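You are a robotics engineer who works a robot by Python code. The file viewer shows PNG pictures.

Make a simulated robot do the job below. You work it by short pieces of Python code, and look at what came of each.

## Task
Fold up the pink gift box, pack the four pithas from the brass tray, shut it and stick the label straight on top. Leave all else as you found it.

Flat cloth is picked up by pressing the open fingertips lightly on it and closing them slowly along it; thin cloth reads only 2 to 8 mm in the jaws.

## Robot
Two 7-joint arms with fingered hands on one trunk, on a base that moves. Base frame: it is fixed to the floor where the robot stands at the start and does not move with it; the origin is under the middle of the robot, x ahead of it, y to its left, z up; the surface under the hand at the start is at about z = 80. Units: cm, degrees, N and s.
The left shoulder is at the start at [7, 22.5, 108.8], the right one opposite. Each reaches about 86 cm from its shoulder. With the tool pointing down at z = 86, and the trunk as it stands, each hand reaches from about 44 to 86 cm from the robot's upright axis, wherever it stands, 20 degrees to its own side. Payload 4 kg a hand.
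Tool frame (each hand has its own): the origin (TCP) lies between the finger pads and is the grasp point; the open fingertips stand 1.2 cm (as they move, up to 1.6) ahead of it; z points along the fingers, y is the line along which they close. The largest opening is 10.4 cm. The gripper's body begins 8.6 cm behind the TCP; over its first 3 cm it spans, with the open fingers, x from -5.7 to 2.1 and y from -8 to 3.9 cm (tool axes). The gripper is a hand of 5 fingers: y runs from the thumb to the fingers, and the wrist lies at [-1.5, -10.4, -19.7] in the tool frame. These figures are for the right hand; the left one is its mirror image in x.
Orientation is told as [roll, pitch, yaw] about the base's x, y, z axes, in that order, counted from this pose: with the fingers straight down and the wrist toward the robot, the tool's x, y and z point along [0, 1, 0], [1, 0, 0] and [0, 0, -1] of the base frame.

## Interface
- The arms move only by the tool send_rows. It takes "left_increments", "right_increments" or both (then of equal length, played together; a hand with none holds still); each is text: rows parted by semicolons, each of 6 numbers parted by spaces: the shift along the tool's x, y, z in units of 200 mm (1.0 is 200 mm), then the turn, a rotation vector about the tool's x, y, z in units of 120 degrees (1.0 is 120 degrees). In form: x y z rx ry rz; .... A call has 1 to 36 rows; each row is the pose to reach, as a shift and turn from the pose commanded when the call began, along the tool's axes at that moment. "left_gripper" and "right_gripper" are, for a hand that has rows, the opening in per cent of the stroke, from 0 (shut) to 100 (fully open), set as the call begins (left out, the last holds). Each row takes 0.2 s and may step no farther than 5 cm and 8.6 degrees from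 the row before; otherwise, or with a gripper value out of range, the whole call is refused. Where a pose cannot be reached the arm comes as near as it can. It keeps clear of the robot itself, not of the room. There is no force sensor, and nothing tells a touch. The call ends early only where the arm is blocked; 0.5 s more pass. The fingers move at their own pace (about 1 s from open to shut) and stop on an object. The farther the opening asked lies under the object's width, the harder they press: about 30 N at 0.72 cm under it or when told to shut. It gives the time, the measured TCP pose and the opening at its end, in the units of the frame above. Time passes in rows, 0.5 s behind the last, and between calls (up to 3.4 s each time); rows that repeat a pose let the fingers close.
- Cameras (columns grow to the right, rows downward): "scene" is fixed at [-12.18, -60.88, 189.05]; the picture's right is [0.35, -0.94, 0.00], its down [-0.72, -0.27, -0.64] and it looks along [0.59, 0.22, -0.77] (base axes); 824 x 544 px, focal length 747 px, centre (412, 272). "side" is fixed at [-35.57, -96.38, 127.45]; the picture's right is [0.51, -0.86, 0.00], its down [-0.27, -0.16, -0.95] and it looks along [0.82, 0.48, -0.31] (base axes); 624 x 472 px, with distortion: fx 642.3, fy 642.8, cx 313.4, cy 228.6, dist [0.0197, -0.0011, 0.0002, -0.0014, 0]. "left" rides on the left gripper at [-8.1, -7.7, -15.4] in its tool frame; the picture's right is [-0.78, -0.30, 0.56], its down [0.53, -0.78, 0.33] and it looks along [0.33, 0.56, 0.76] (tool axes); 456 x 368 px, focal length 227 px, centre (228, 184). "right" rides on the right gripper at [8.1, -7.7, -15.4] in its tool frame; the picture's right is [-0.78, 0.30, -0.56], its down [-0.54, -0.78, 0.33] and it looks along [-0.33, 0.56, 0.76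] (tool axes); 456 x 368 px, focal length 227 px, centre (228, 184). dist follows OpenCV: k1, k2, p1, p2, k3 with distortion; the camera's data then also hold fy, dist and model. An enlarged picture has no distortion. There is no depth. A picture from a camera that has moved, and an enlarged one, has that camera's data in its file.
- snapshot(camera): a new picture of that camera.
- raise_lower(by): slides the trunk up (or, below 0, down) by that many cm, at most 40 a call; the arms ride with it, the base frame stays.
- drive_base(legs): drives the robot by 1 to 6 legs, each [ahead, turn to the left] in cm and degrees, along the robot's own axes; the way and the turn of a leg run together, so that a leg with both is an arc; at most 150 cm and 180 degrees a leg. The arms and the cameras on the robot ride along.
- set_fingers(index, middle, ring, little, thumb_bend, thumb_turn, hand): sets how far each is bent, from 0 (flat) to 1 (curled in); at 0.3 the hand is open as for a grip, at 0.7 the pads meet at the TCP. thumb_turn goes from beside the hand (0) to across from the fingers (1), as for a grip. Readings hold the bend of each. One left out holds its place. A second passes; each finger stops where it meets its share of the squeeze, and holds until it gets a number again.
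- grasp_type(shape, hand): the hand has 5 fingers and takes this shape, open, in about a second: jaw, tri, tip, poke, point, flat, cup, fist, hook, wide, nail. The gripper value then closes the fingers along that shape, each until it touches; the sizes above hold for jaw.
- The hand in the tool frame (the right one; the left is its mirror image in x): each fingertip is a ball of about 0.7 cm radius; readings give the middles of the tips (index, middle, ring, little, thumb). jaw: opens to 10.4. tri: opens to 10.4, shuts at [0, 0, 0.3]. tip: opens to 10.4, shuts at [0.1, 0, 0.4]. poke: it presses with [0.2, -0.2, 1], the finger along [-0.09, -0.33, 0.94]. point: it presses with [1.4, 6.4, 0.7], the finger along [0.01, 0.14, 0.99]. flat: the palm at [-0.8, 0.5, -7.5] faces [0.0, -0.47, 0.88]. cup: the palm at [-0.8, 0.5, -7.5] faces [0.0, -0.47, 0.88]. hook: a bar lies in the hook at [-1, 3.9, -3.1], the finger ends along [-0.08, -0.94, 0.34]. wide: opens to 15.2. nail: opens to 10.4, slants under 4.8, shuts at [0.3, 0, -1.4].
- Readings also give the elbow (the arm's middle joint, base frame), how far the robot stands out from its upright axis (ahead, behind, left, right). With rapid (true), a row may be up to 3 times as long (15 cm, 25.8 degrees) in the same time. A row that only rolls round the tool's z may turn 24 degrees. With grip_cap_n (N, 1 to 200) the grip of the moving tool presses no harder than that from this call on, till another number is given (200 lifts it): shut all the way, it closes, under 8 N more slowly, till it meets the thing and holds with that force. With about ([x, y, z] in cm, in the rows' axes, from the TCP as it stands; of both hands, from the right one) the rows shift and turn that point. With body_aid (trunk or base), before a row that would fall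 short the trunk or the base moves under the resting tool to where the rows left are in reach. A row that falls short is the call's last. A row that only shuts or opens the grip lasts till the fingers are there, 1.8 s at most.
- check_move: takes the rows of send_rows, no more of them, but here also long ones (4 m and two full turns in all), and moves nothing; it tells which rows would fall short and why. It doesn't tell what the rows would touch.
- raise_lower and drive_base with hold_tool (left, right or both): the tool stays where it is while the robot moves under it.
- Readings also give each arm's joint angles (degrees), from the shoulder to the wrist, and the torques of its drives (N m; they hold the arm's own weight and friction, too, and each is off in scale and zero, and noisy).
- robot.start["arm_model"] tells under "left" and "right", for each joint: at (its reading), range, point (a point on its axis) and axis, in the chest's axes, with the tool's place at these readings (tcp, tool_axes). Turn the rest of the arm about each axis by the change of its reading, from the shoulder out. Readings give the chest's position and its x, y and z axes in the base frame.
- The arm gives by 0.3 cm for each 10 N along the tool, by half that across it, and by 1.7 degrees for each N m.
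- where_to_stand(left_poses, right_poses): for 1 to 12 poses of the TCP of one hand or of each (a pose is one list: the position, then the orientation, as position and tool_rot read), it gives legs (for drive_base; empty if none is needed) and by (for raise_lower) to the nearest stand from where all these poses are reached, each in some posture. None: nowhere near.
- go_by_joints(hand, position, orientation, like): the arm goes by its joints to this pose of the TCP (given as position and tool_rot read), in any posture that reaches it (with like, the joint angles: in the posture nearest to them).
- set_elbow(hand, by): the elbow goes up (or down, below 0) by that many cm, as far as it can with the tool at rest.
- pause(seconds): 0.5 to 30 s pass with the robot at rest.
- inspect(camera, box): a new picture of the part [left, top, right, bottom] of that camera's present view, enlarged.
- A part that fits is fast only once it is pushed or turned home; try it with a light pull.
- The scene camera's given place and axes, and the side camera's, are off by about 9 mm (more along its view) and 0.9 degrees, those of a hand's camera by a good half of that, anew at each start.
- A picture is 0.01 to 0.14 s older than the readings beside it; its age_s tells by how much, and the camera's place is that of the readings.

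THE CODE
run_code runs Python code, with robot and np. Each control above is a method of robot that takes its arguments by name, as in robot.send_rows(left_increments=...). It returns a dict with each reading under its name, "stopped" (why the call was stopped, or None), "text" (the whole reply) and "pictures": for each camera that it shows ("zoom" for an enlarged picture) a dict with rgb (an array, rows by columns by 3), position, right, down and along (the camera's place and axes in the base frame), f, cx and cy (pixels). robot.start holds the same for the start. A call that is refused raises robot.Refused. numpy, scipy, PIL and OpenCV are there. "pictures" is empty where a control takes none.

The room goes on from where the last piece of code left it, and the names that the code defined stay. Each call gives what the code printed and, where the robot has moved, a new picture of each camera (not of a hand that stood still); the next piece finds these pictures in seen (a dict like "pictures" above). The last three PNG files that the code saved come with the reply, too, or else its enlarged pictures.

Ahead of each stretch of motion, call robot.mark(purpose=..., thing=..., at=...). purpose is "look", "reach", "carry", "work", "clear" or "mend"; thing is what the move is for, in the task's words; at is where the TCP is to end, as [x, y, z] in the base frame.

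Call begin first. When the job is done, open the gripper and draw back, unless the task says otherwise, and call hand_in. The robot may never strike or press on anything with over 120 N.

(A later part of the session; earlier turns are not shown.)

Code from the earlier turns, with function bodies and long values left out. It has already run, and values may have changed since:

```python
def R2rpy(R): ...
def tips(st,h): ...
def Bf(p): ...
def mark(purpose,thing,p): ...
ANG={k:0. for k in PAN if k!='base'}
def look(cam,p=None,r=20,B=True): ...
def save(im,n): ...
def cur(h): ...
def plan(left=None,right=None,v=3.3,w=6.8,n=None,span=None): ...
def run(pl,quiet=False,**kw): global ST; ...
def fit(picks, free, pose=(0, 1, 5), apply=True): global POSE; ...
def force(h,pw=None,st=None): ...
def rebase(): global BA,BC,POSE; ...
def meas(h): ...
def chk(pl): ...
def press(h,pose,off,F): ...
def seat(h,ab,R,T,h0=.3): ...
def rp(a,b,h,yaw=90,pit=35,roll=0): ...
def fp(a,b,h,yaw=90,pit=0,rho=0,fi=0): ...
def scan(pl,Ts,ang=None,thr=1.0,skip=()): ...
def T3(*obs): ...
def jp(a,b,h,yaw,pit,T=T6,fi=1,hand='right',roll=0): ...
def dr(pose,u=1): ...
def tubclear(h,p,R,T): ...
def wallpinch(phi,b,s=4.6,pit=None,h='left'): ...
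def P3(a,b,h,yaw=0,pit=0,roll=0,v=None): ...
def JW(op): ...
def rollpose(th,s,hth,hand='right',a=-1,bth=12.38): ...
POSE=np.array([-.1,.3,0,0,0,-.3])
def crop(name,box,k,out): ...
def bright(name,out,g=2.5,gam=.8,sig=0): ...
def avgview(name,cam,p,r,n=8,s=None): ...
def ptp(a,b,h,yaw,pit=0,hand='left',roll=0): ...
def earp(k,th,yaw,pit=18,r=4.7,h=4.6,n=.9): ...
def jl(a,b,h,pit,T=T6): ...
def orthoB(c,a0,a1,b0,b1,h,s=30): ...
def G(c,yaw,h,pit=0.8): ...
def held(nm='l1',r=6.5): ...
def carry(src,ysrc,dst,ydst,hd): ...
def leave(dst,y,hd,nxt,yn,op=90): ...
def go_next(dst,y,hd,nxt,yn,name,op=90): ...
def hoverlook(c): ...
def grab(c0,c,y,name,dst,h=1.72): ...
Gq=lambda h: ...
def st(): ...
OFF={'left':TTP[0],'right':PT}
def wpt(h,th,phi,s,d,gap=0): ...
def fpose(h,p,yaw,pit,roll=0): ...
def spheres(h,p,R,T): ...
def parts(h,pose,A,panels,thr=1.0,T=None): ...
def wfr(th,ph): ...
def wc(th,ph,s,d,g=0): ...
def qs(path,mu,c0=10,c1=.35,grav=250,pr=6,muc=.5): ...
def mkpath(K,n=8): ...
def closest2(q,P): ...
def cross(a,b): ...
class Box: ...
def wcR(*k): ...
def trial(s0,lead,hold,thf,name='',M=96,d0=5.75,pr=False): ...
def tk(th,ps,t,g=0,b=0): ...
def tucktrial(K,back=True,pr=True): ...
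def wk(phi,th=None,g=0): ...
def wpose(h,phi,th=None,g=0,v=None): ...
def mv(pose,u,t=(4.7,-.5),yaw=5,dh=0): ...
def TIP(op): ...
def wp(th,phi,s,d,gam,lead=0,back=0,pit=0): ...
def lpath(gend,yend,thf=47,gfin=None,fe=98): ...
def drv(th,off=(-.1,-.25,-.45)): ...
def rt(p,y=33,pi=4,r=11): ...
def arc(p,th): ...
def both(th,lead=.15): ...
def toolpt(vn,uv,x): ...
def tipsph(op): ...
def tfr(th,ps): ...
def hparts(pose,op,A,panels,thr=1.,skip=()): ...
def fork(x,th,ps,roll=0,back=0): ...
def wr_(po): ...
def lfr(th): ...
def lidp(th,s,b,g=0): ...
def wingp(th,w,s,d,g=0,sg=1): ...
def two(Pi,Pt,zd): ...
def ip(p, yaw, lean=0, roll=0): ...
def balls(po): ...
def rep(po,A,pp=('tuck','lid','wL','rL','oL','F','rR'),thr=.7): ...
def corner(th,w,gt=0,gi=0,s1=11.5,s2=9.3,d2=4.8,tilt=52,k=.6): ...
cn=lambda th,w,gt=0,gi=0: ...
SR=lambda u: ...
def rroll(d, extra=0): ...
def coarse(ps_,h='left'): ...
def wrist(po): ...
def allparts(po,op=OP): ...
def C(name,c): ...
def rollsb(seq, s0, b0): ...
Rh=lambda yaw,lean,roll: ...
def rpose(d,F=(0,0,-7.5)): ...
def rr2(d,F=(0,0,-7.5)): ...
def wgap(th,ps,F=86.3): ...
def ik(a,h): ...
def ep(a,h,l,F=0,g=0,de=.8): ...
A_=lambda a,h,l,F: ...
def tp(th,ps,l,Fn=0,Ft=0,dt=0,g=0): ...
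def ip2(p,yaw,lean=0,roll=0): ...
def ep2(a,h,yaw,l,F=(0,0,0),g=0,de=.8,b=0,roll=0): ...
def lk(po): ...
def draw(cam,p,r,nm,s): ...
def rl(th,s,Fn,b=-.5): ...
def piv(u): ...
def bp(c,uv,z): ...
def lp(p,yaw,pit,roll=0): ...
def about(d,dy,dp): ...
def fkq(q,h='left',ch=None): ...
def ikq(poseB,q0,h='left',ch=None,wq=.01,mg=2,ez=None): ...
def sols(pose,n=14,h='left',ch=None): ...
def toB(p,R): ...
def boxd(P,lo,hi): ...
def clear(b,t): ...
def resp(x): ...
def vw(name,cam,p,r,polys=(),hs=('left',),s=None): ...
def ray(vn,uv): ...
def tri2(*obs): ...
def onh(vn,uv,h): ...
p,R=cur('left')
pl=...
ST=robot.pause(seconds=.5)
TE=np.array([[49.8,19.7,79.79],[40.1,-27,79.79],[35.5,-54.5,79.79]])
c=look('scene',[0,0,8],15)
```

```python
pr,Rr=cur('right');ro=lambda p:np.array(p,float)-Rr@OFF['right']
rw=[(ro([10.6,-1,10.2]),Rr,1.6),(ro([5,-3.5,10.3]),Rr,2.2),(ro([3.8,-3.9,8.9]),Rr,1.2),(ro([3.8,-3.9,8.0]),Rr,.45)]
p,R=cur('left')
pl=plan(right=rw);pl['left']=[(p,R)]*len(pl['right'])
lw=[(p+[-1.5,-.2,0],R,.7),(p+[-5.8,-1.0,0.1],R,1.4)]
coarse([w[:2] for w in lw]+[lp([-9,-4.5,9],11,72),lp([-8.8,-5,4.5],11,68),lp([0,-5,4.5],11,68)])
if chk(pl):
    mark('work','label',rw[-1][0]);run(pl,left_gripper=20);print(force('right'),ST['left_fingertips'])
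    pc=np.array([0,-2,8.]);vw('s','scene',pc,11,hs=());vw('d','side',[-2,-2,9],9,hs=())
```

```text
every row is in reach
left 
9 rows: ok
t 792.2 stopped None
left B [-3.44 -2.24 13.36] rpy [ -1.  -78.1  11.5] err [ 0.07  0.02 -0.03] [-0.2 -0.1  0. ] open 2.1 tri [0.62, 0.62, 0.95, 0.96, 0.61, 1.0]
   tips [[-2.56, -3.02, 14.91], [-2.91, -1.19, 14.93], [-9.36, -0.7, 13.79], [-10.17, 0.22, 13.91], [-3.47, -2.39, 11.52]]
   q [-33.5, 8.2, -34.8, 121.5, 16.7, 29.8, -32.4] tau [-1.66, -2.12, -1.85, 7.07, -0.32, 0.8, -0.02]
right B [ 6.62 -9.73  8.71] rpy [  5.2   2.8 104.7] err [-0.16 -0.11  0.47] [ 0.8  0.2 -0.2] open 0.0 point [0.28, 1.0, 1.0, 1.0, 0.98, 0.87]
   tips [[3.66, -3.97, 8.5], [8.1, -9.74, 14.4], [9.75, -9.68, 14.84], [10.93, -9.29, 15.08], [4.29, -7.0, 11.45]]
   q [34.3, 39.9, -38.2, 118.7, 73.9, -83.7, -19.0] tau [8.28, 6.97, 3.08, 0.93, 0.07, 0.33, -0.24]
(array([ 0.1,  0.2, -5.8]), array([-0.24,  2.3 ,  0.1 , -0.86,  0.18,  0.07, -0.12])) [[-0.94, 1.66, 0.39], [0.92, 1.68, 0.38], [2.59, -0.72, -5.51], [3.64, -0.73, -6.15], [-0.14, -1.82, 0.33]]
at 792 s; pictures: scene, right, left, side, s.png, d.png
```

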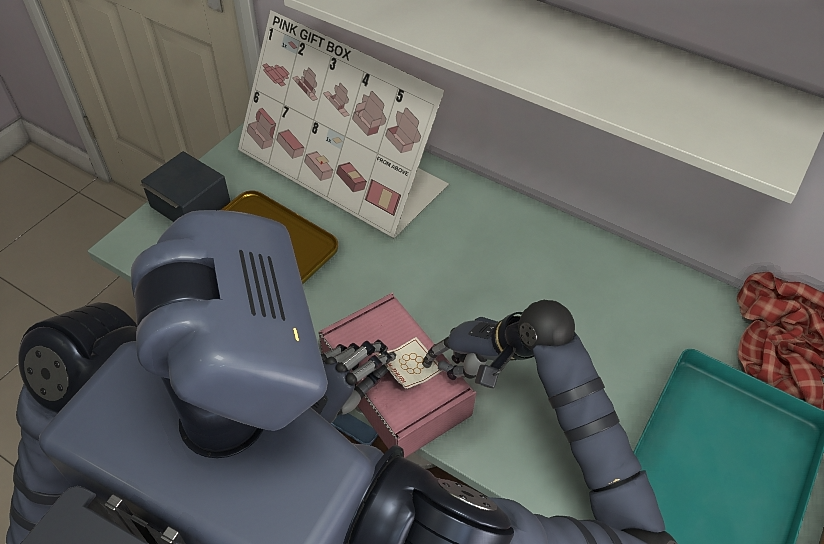

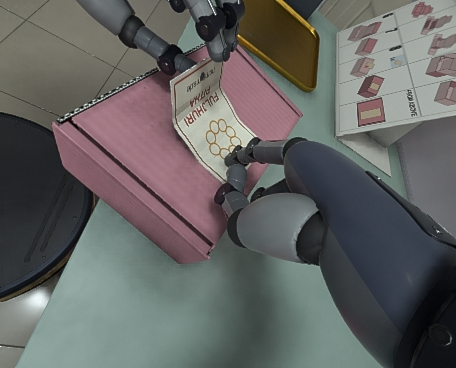

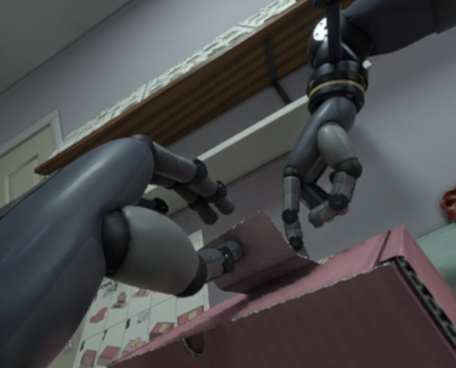

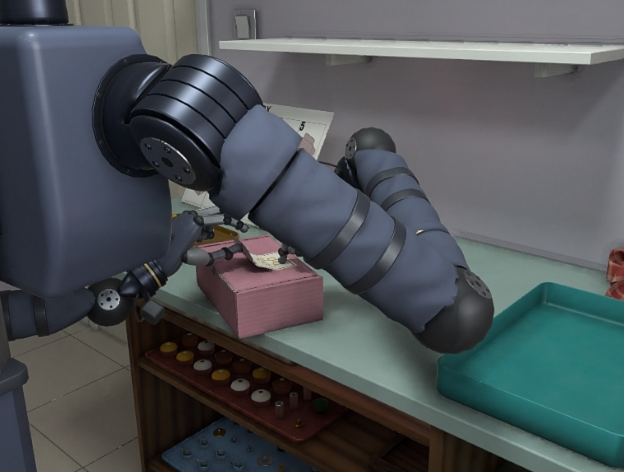

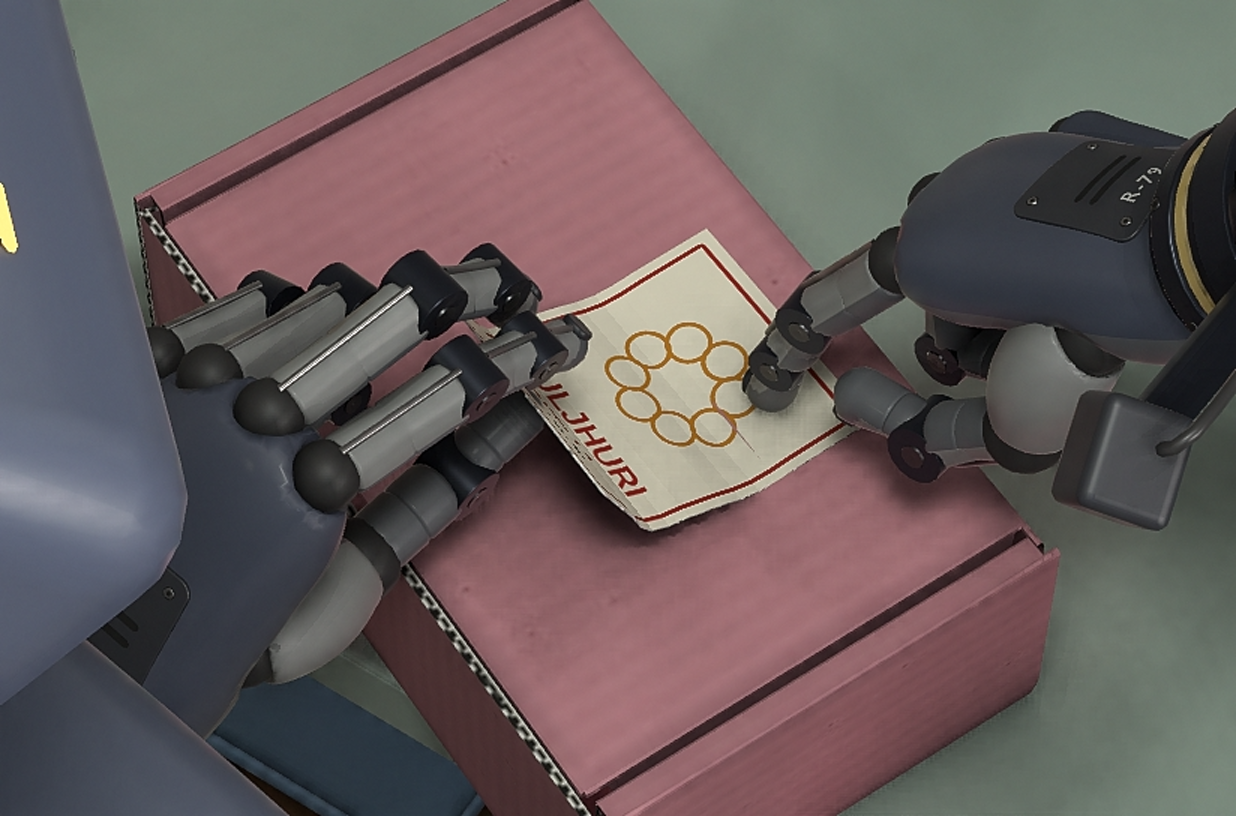

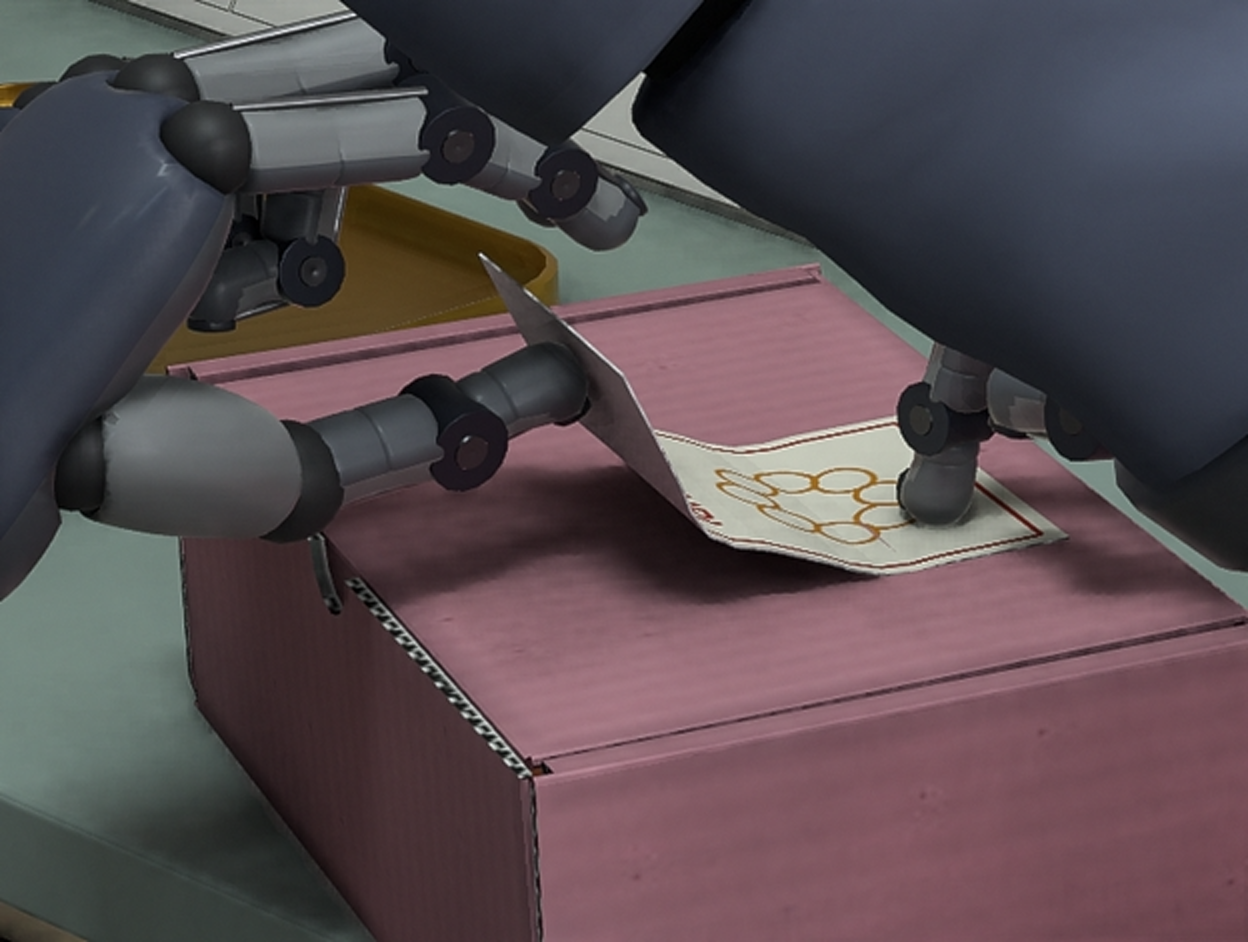

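```python
print(ST['right_elbow'])
p,R=cur('left')
lw=[(p+[-2.5,-.4,-.1],R,.55)]
pl=plan(left=lw)
if chk(pl):
    mark('clear','label',lw[-1][0]);run(pl);print(force('right'),force('left'))
    pc=np.array([0,-2,8.]);vw('s','scene',pc,11,hs=());vw('d','side',[-2,-2,9],9,hs=())
```

```text
[25.39, -77.14, 96.96]
6 rows: ok
t 793.9 stopped None
left B [-5.92 -2.68 13.21] rpy [ -1.2 -77.9  11.6] err [ 0.1  -0.03 -0.08] [-0.3  0.1 -0.1] open 1.97 tri [0.62, 0.62, 0.95, 0.96, 0.63, 1.0]
   tips [[-5.03, -3.47, 14.76], [-5.37, -1.64, 14.77], [-11.83, -1.13, 13.65], [-12.64, -0.21, 13.77], [-5.95, -2.84, 11.37]]
   q [-37.4, 10.7, -35.3, 123.2, 16.0, 33.0, -32.4] tau [-3.27, -2.25, -2.05, 7.71, -0.48, 1.35, -0.06]
right B [ 6.57 -9.35  8.68] rpy [  5.2   3.  105. ] err [-0.2   0.27  0.44] [0.6 0.2 0.1] open 0.0 point [0.27, 1.0, 1.0, 1.0, 0.98, 0.87]
   tips [[3.59, -3.31, 8.67], [8.05, -9.33, 14.38], [9.7, -9.26, 14.81], [10.87, -8.86, 15.05], [4.23, -6.62, 11.41]]
   q [34.3, 39.8, -38.4, 118.7, 73.8, -83.7, -19.1] tau [9.55, 7.72, 3.82, 0.73, -0.2, 0.04, -0.2]
(array([ 1.6, -2.2, -3.9]), array([ 0.3 ,  2.02, -0.01, -0.93,  0.14,  0.06, -0.04])) (array([ 0.8, -0.4,  3.7]), array([-0.78, -0.86, -0.42,  0.27,  0.06, -0.02, -0.07]))
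at 794 s; pictures: scene, left, side, s.png, d.png
```

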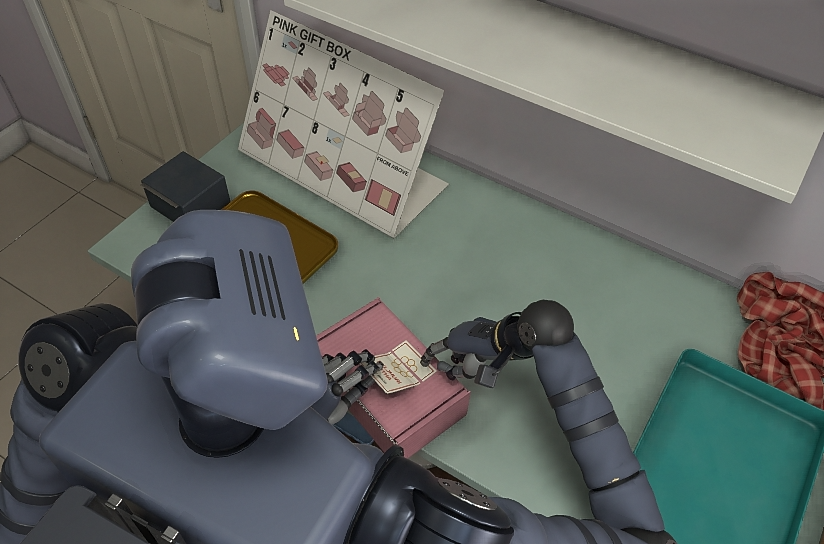

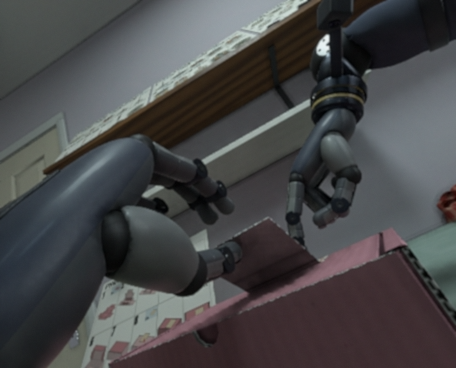

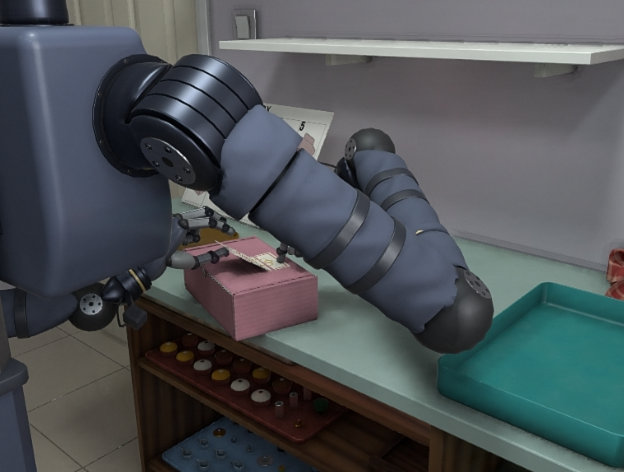

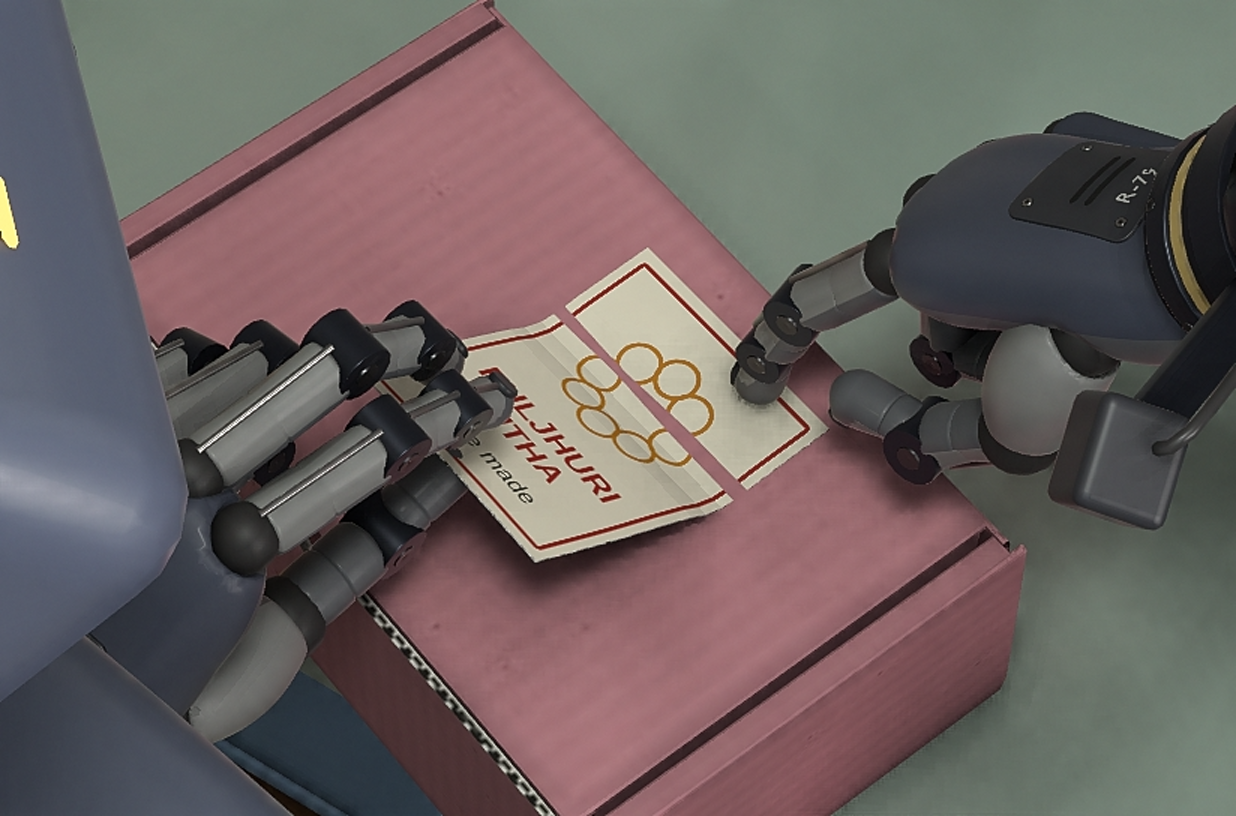

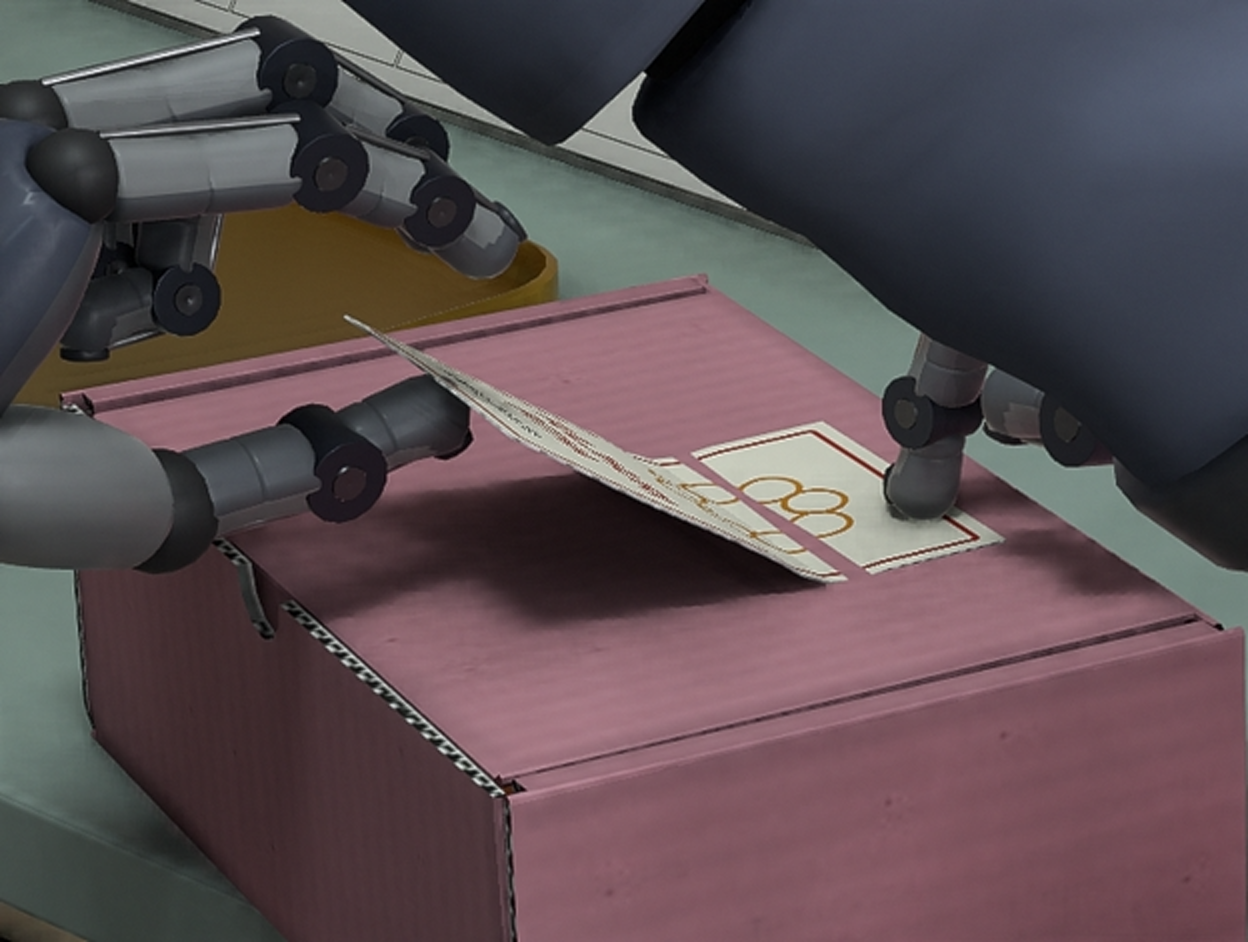

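```python
ST=robot.pause(seconds=.5)
vw('s','scene',[-1,-1,6],17,hs=());vw('d','side',[-2,-1,7],14,hs=());vw('r','right',[-1,-2,9],7,hs=())
print(force('left'),force('right'),Bf(tips(ST,'left'))[[0,4]],Bf(tips(ST,'right')[0]),ST['right_bend'])
```

```text
(array([ 2.8, -0.1,  3.7]), array([-1.1 , -0.47, -0.3 ,  0.54,  0.12, -0.05, -0.02])) (array([ 1.5, -2.7, -3.8]), array([ 0.13,  2.21,  0.01, -0.89,  0.14,  0.07, -0.05])) [[-5.05587811 -3.49368037 14.76258237]
 [-5.99781616 -2.70617199 11.47941572]] [ 3.43581606 -3.41910401  8.57599674] [0.27, 1.0, 1.0, 1.0, 0.98, 0.87]
at 794 s; pictures: scene, side, s.png, d.png, r.png
```

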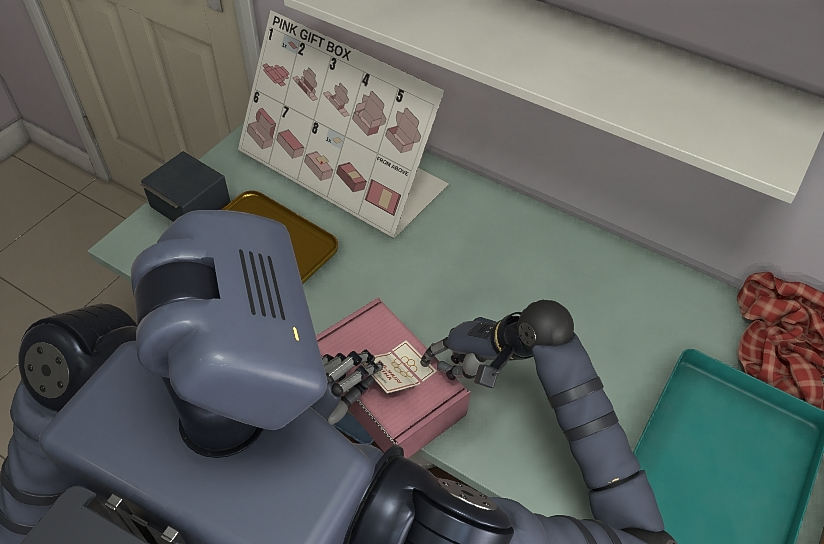

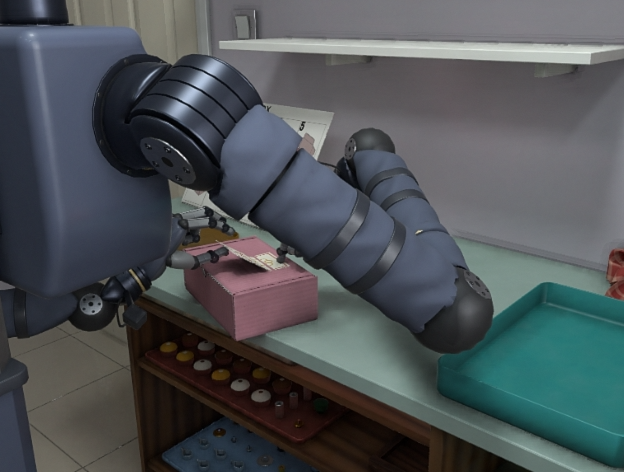

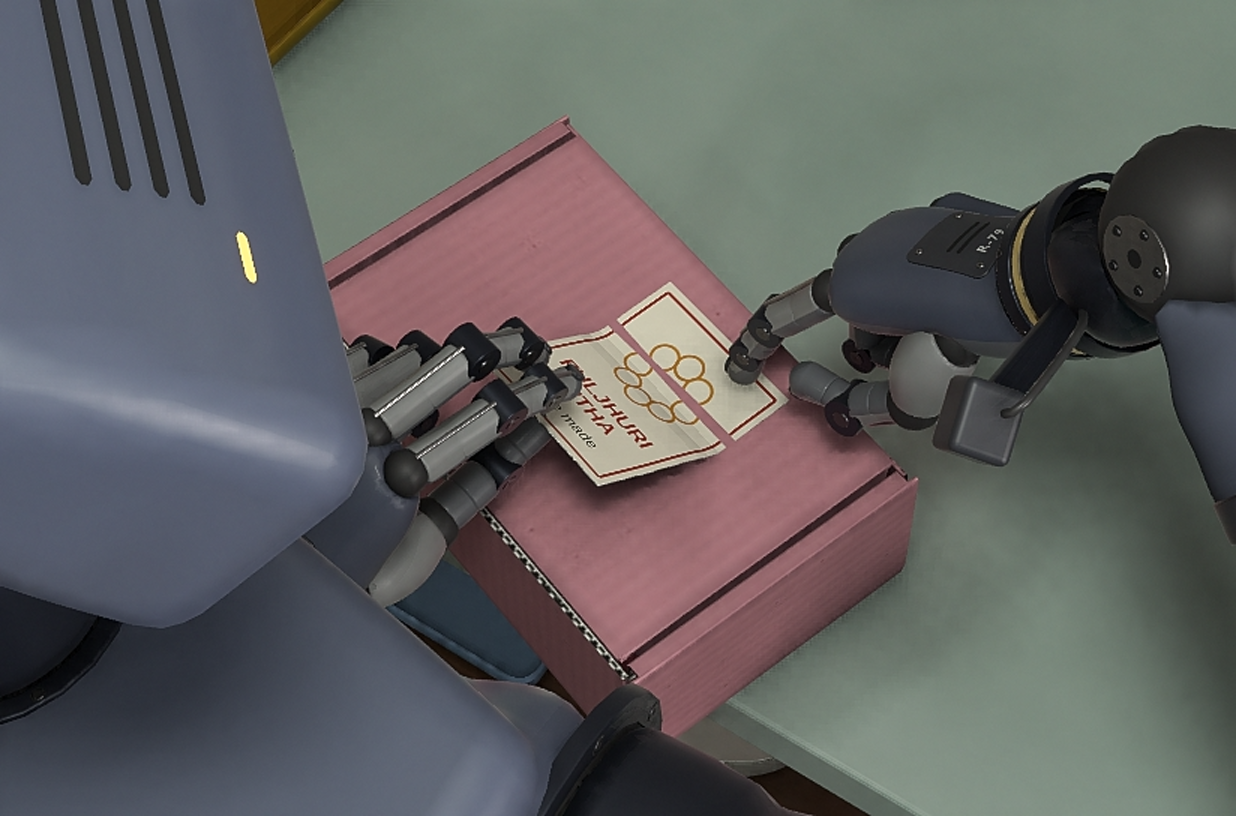

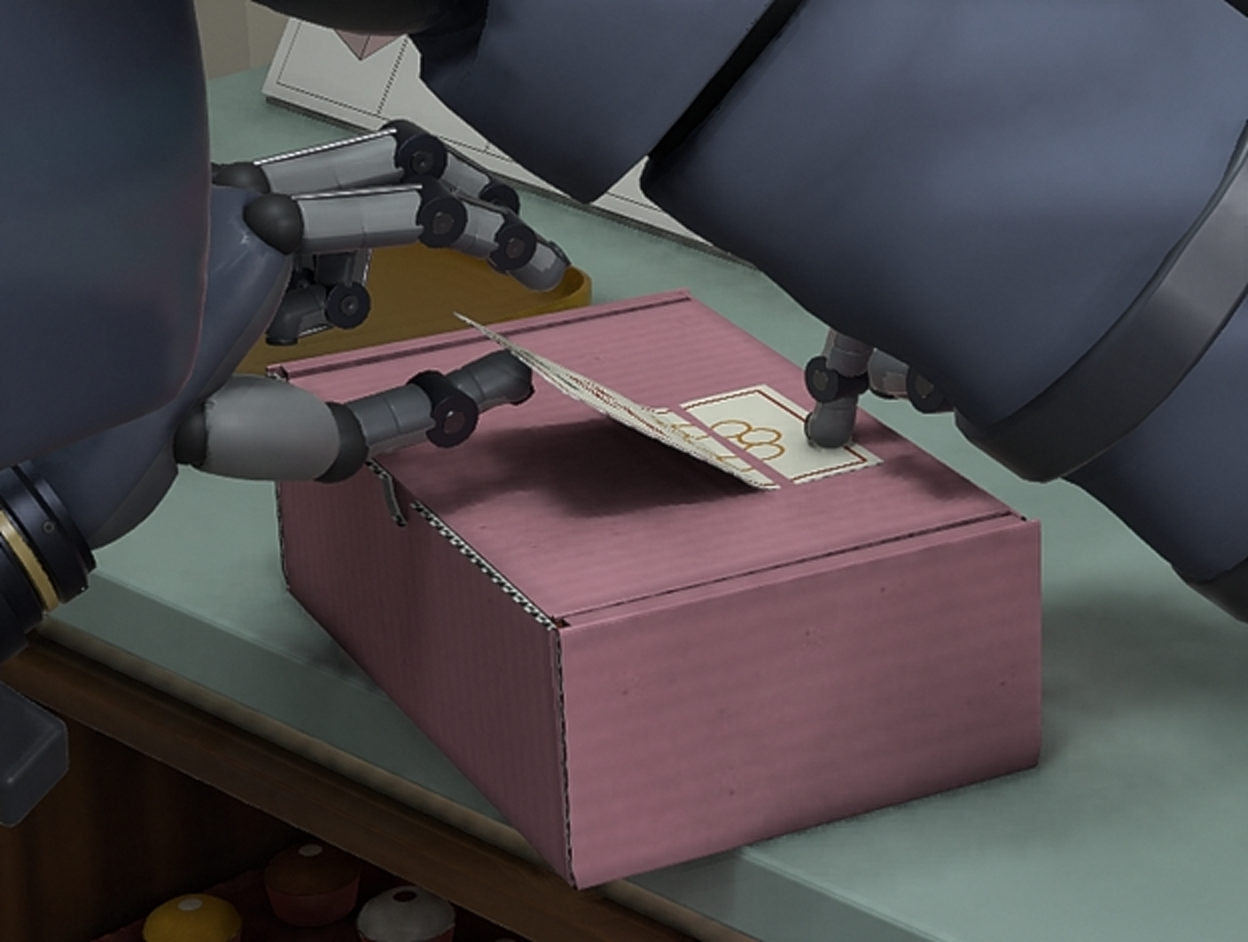

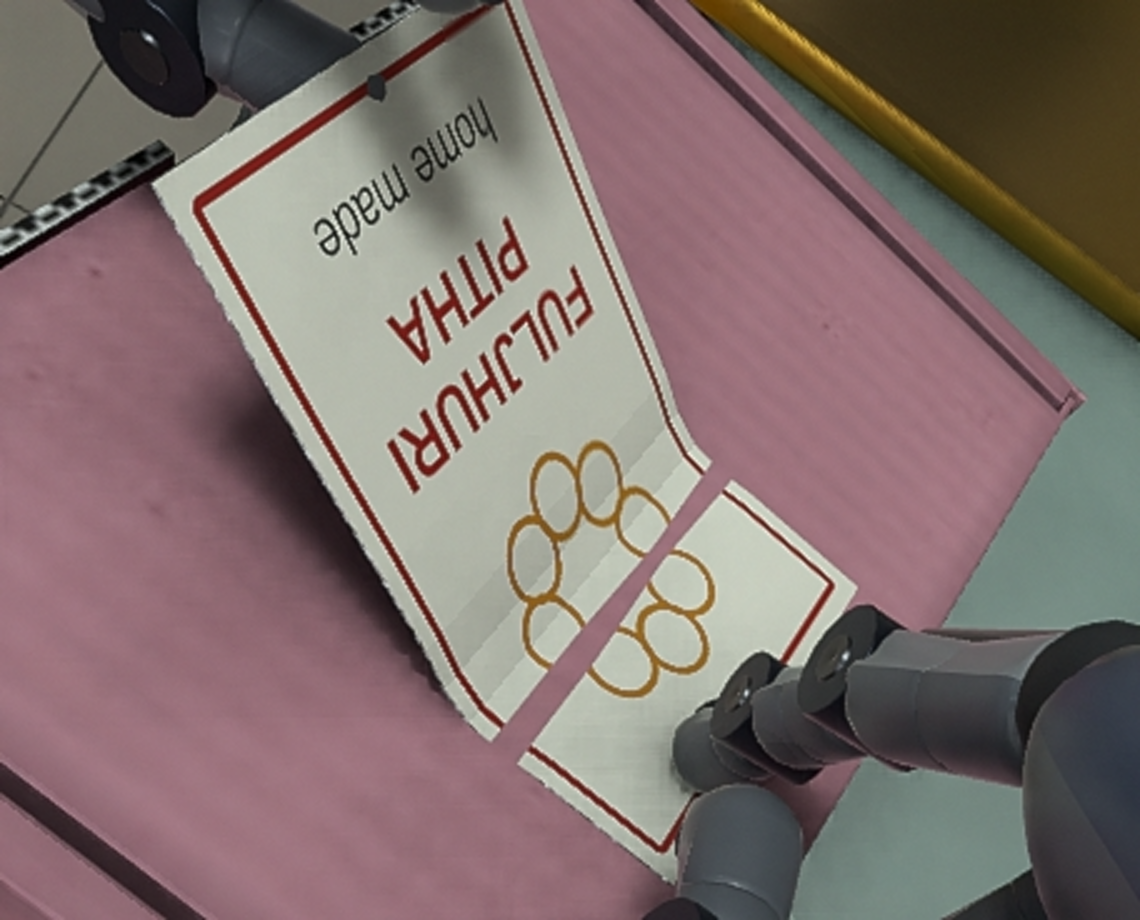

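```python
POSE[0]=-1.3;POSE[5]=4
fit([('s','oR',(7.2,-19.17,.15),(918,480)),('s','oL',(7.2,19.17,.15),(567,117)),('s','base',(7.18,-11.6,0),(905,566)),
('d','base',(-7.18,-11.6,0),(578,889)),('d','base',(7.18,-11.6,0),(1039,765)),('d','oR',(7.2,-19.17,.15),(1040,521)),('d','oL',(7.2,19.17,.15),(688,290)),('d','oL',(-7.2,19.17,.15),(266,367)),('r','oL',(7.2,19.17,.15),(1085,398))],[])
rebase()
print('edge',onh('s',(728,702),0),onh('d',(755,848),0),onh('d',(85,568),0))
print(Bf(tips(ST,'left'))[[0,1,4]].round(2),R2rpy(meas('left')[1]),Bf(tips(ST,'right')[0]),R2rpy(meas('right')[1]))
pr,Rr=cur('right');print(pr+Rr@OFF['right'])
print(onh('s',(670,282),7.9),onh('s',(788,399),7.9),onh('s',(734,440),7.9),onh('s',(725,447),7.9),tri2(('s',(598,486)),('r',(152,183))))
```

```text
pose [-1.53 -0.29  0.    0.    0.    4.85] {} res [0.27 0.06 0.16 0.16 0.13 0.18 0.04 0.19 0.1 ]
box [ 45.29 -35.27  79.79] -29.81
edge [-2.47782949e+00 -1.16301224e+01  4.60014093e-03] [-2.00650115e+00 -1.16784745e+01  4.60014093e-03] [-1.21727300e+01  1.73557489e+01  4.60014093e-03]
[[-3.78 -2.9  14.76]
 [-3.97 -1.05 14.78]
 [-4.66 -2.03 11.48]] [ -1.2        -78.1          6.81100689] [ 4.6836366  -3.54174371  8.57599674] [  5.1          3.         100.11100689]
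[ 5.00583514 -4.05172312  8.        ]
[5.26680679 1.86644036 7.90460014] [ 5.44995091 -5.64742423  7.90460014] [ 2.48911553 -5.75410569  7.90460014] [ 1.99674973 -5.77766286  7.90460014] (array([-4.56358469, -5.96276576, 12.15839926]), [0.02, 0.02])
at 794 s; pictures: none, as the robot has not moved
```

```python
p,R=cur('left');pr,Rr=cur('right');ro=lambda p:np.array(p,float)-Rr@OFF['right']
pp=press('right',(ro([2.9,-2.2,8.35]),Rr),OFF['right'],[0,0,-14]);print(pp[0]+pp[1]@OFF['right'])
rw=[(ro([4.9,-3.9,8.9]),Rr,.5),(ro([3.8,-2.9,9.3]),Rr,.7),(ro([2.9,-2.2,8.6]),Rr,.6),(*pp,.4)]
lw=[(p+[1.0,.1,-.1],R,.5)]
pl=plan(left=lw,right=rw,span={'left':(0,.25)})
if chk(pl):
    mark('mend','label',pp[0]);run(pl);print(force('right'),force('left'))
    vw('s','scene',[0,-2,8],11,hs=());vw('d','side',[-1,-2,9],9,hs=());vw('r','right',[-1,-2,9],7,hs=())
```

```text
[ 3.23822662 -2.8327944   7.18044343]
11 rows: ok
t 797.8 stopped None
left B [-3.58 -1.74 13.22] rpy [ -1.2 -78.1   6.8] err [0.09 0.13 0.03] [-0.2 -0.1  0. ] open 2.06 tri [0.62, 0.62, 0.95, 0.96, 0.62, 1.0]
   tips [[-2.77, -2.6, 14.77], [-2.95, -0.75, 14.79], [-9.35, 0.29, 13.64], [-10.07, 1.27, 13.76], [-3.72, -1.76, 11.28]]
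   q [-35.8, 9.8, -34.9, 122.5, 16.3, 31.6, -32.2] tau [-2.23, -1.67, -1.75, 7.23, -0.32, 0.86, -0.03]
right B [ 5.39 -8.52  8.64] rpy [ 4.4  3.4 99.8] err [-0.32  0.25  0.95] [ 2.5  0.4 -0.1] open 0.0 point [0.26, 1.0, 1.0, 1.0, 0.98, 0.87]
   tips [[2.72, -2.25, 8.47], [6.77, -8.61, 14.36], [8.42, -8.69, 14.82], [9.62, -8.39, 15.08], [3.26, -5.58, 11.33]]
   q [34.8, 37.8, -40.9, 121.1, 70.2, -83.9, -15.0] tau [6.25, 9.04, 0.7, -0.57, -0.66, -1.76, -0.35]
(array([  0.8,  -6.9, -13.4]), array([ 0.82,  1.26, -0.18, -0.42,  0.09,  0.04, -0.07])) (array([ 4.4, -0.8,  2.4]), array([-0.62,  0.16, -0.32,  0.51,  0.12, -0.04, -0.02]))
at 798 s; pictures: scene, right, left, side, s.png, d.png, r.png
```

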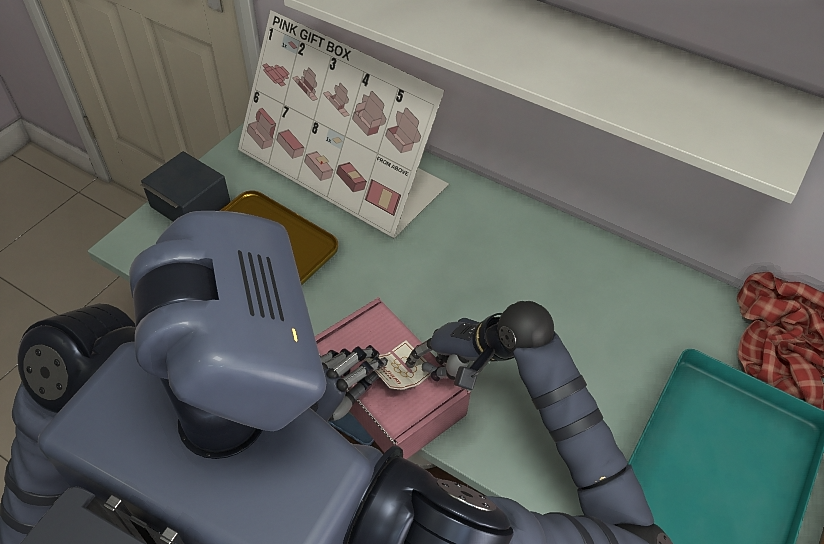

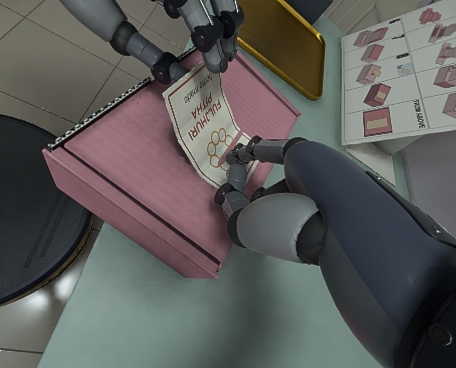

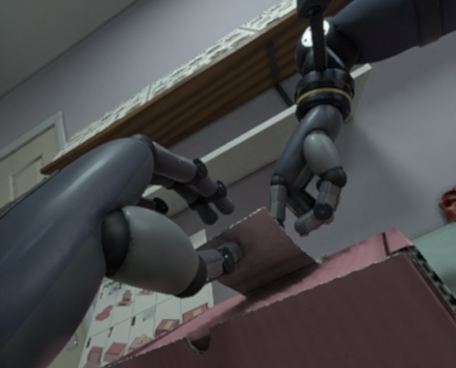

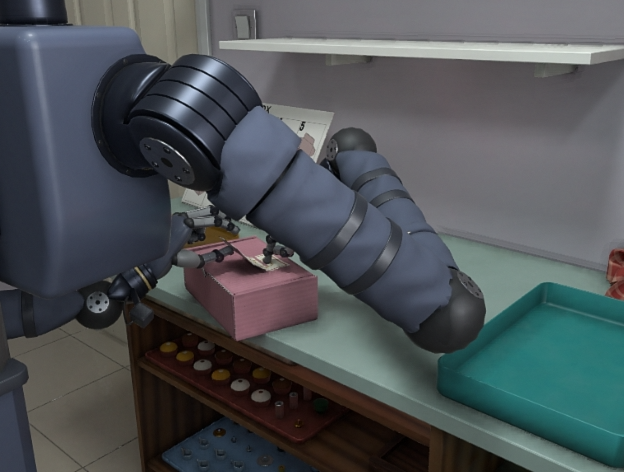

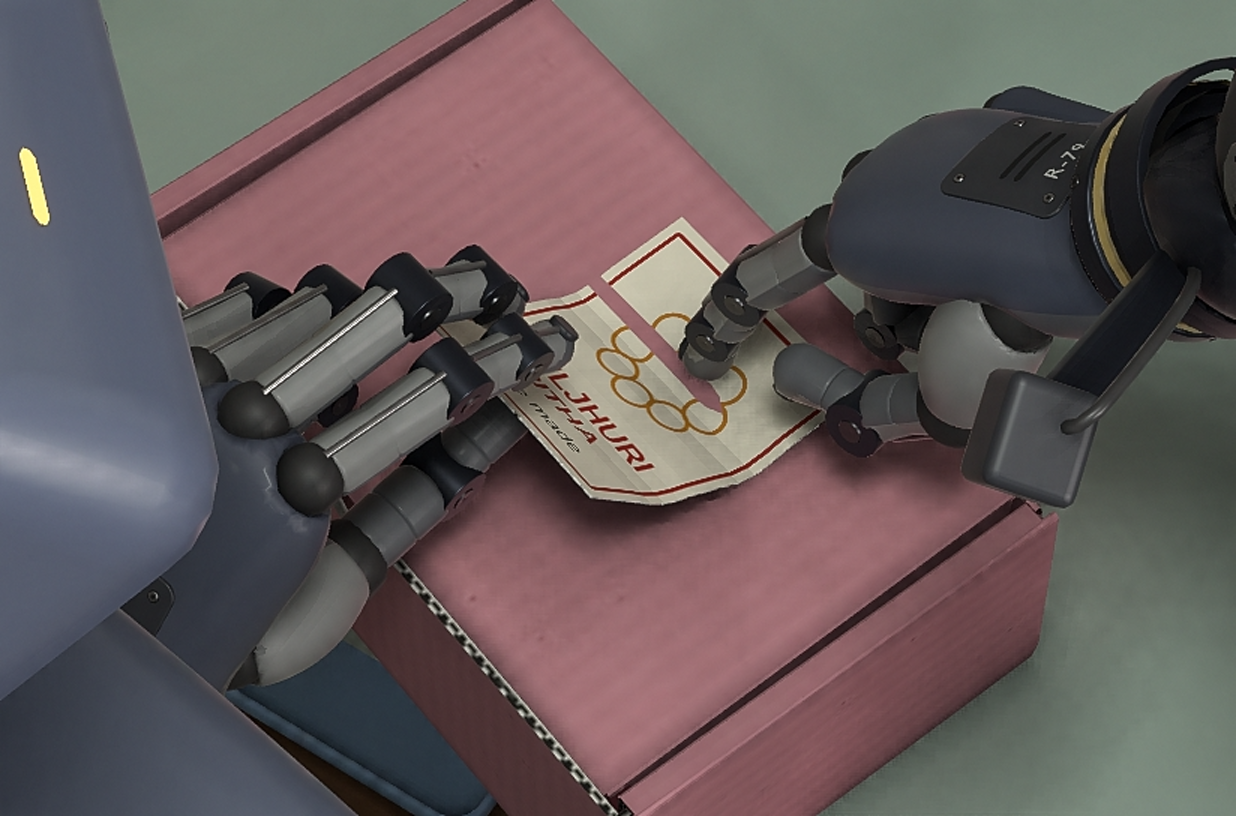

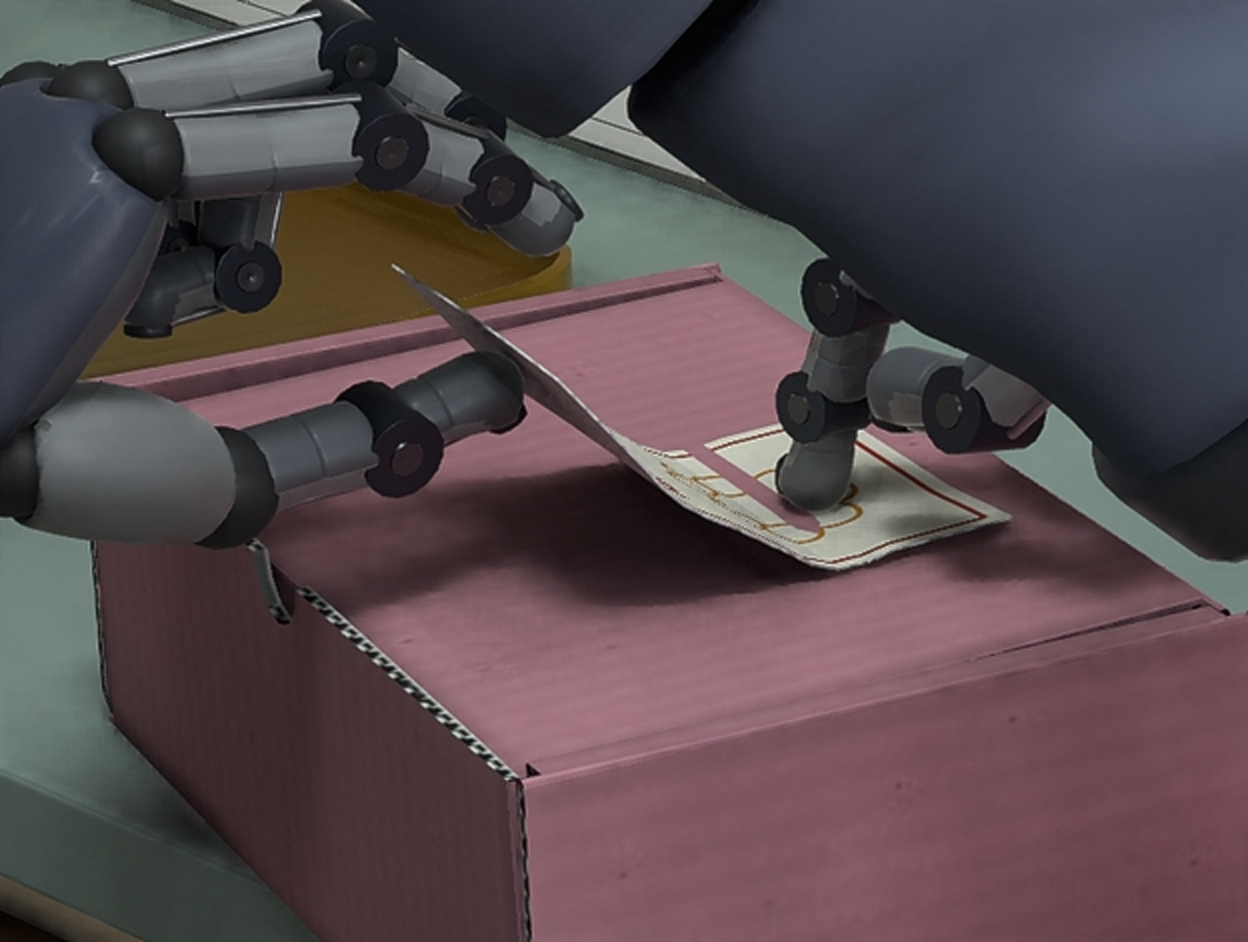

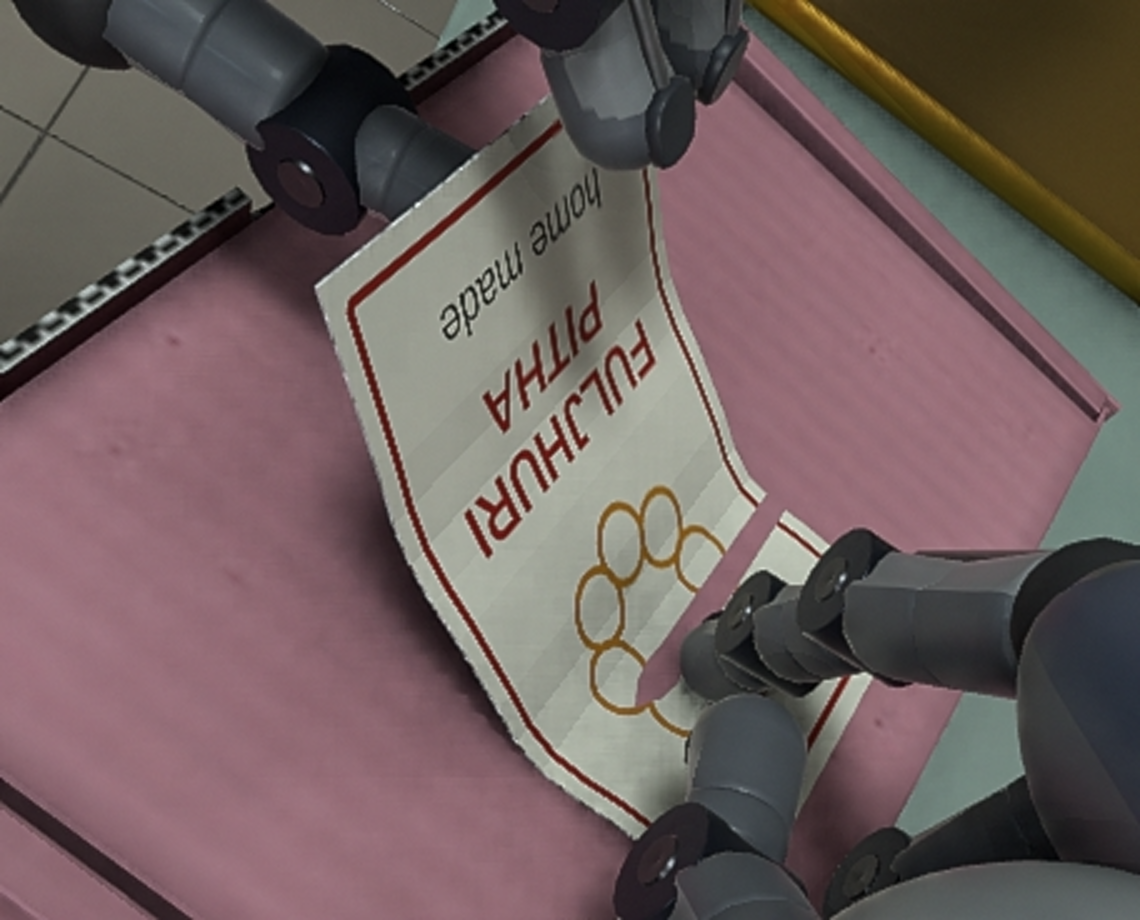

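```python
p,R=cur('left')
lw=[(p+[-2.5,-.1,0],R,.4)]
pl=plan(left=lw)
if chk(pl):
    mark('clear','label',lw[-1][0]);run(pl);print(force('right'),force('left'))
    vw('s','scene',[0,-2,8],11,hs=());vw('d','side',[-1,-2,9],9,hs=());vw('r','right',[-1,-2,9],7,hs=())
```

```text
8 rows: ok
t 800.5 stopped None
left B [-6.12 -1.96 13.04] rpy [ -1.4 -77.9   7.1] err [ 0.05  0.02 -0.15] [-0.3  0.1  0.2] open 2.06 tri [0.62, 0.62, 0.95, 0.96, 0.62, 1.0]
   tips [[-5.3, -2.81, 14.59], [-5.49, -0.96, 14.6], [-11.89, 0.07, 13.48], [-12.62, 1.05, 13.6], [-6.27, -1.97, 11.1]]
   q [-39.6, 12.2, -35.4, 123.8, 15.5, 34.9, -32.2] tau [-2.83, -1.85, -1.93, 6.76, -0.41, 0.95, -0.07]
right B [ 5.16 -8.35  8.76] rpy [ 4.4  3.3 99.9] err [-0.55  0.42  1.07] [ 2.6  0.4 -0. ] open 0.0 point [0.28, 1.0, 1.0, 1.0, 0.98, 0.87]
   tips [[2.72, -2.39, 8.47], [6.55, -8.45, 14.48], [8.2, -8.52, 14.94], [9.4, -8.22, 15.2], [3.03, -5.42, 11.45]]
   q [34.8, 37.6, -40.9, 121.2, 70.1, -83.8, -14.9] tau [5.65, 11.78, 0.74, -0.9, -0.9, -2.8, -0.47]
(array([  1.8, -12.2, -13.4]), array([ 0.58,  1.91, -0.21, -0.28,  0.1 ,  0.06, -0.1 ])) (array([ 3.7, -0.7,  2.4]), array([-0.14, -0.58, -0.5 ,  0.04,  0.07,  0.01, -0.06]))
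at 800 s; pictures: scene, left, side, s.png, d.png, r.png
```

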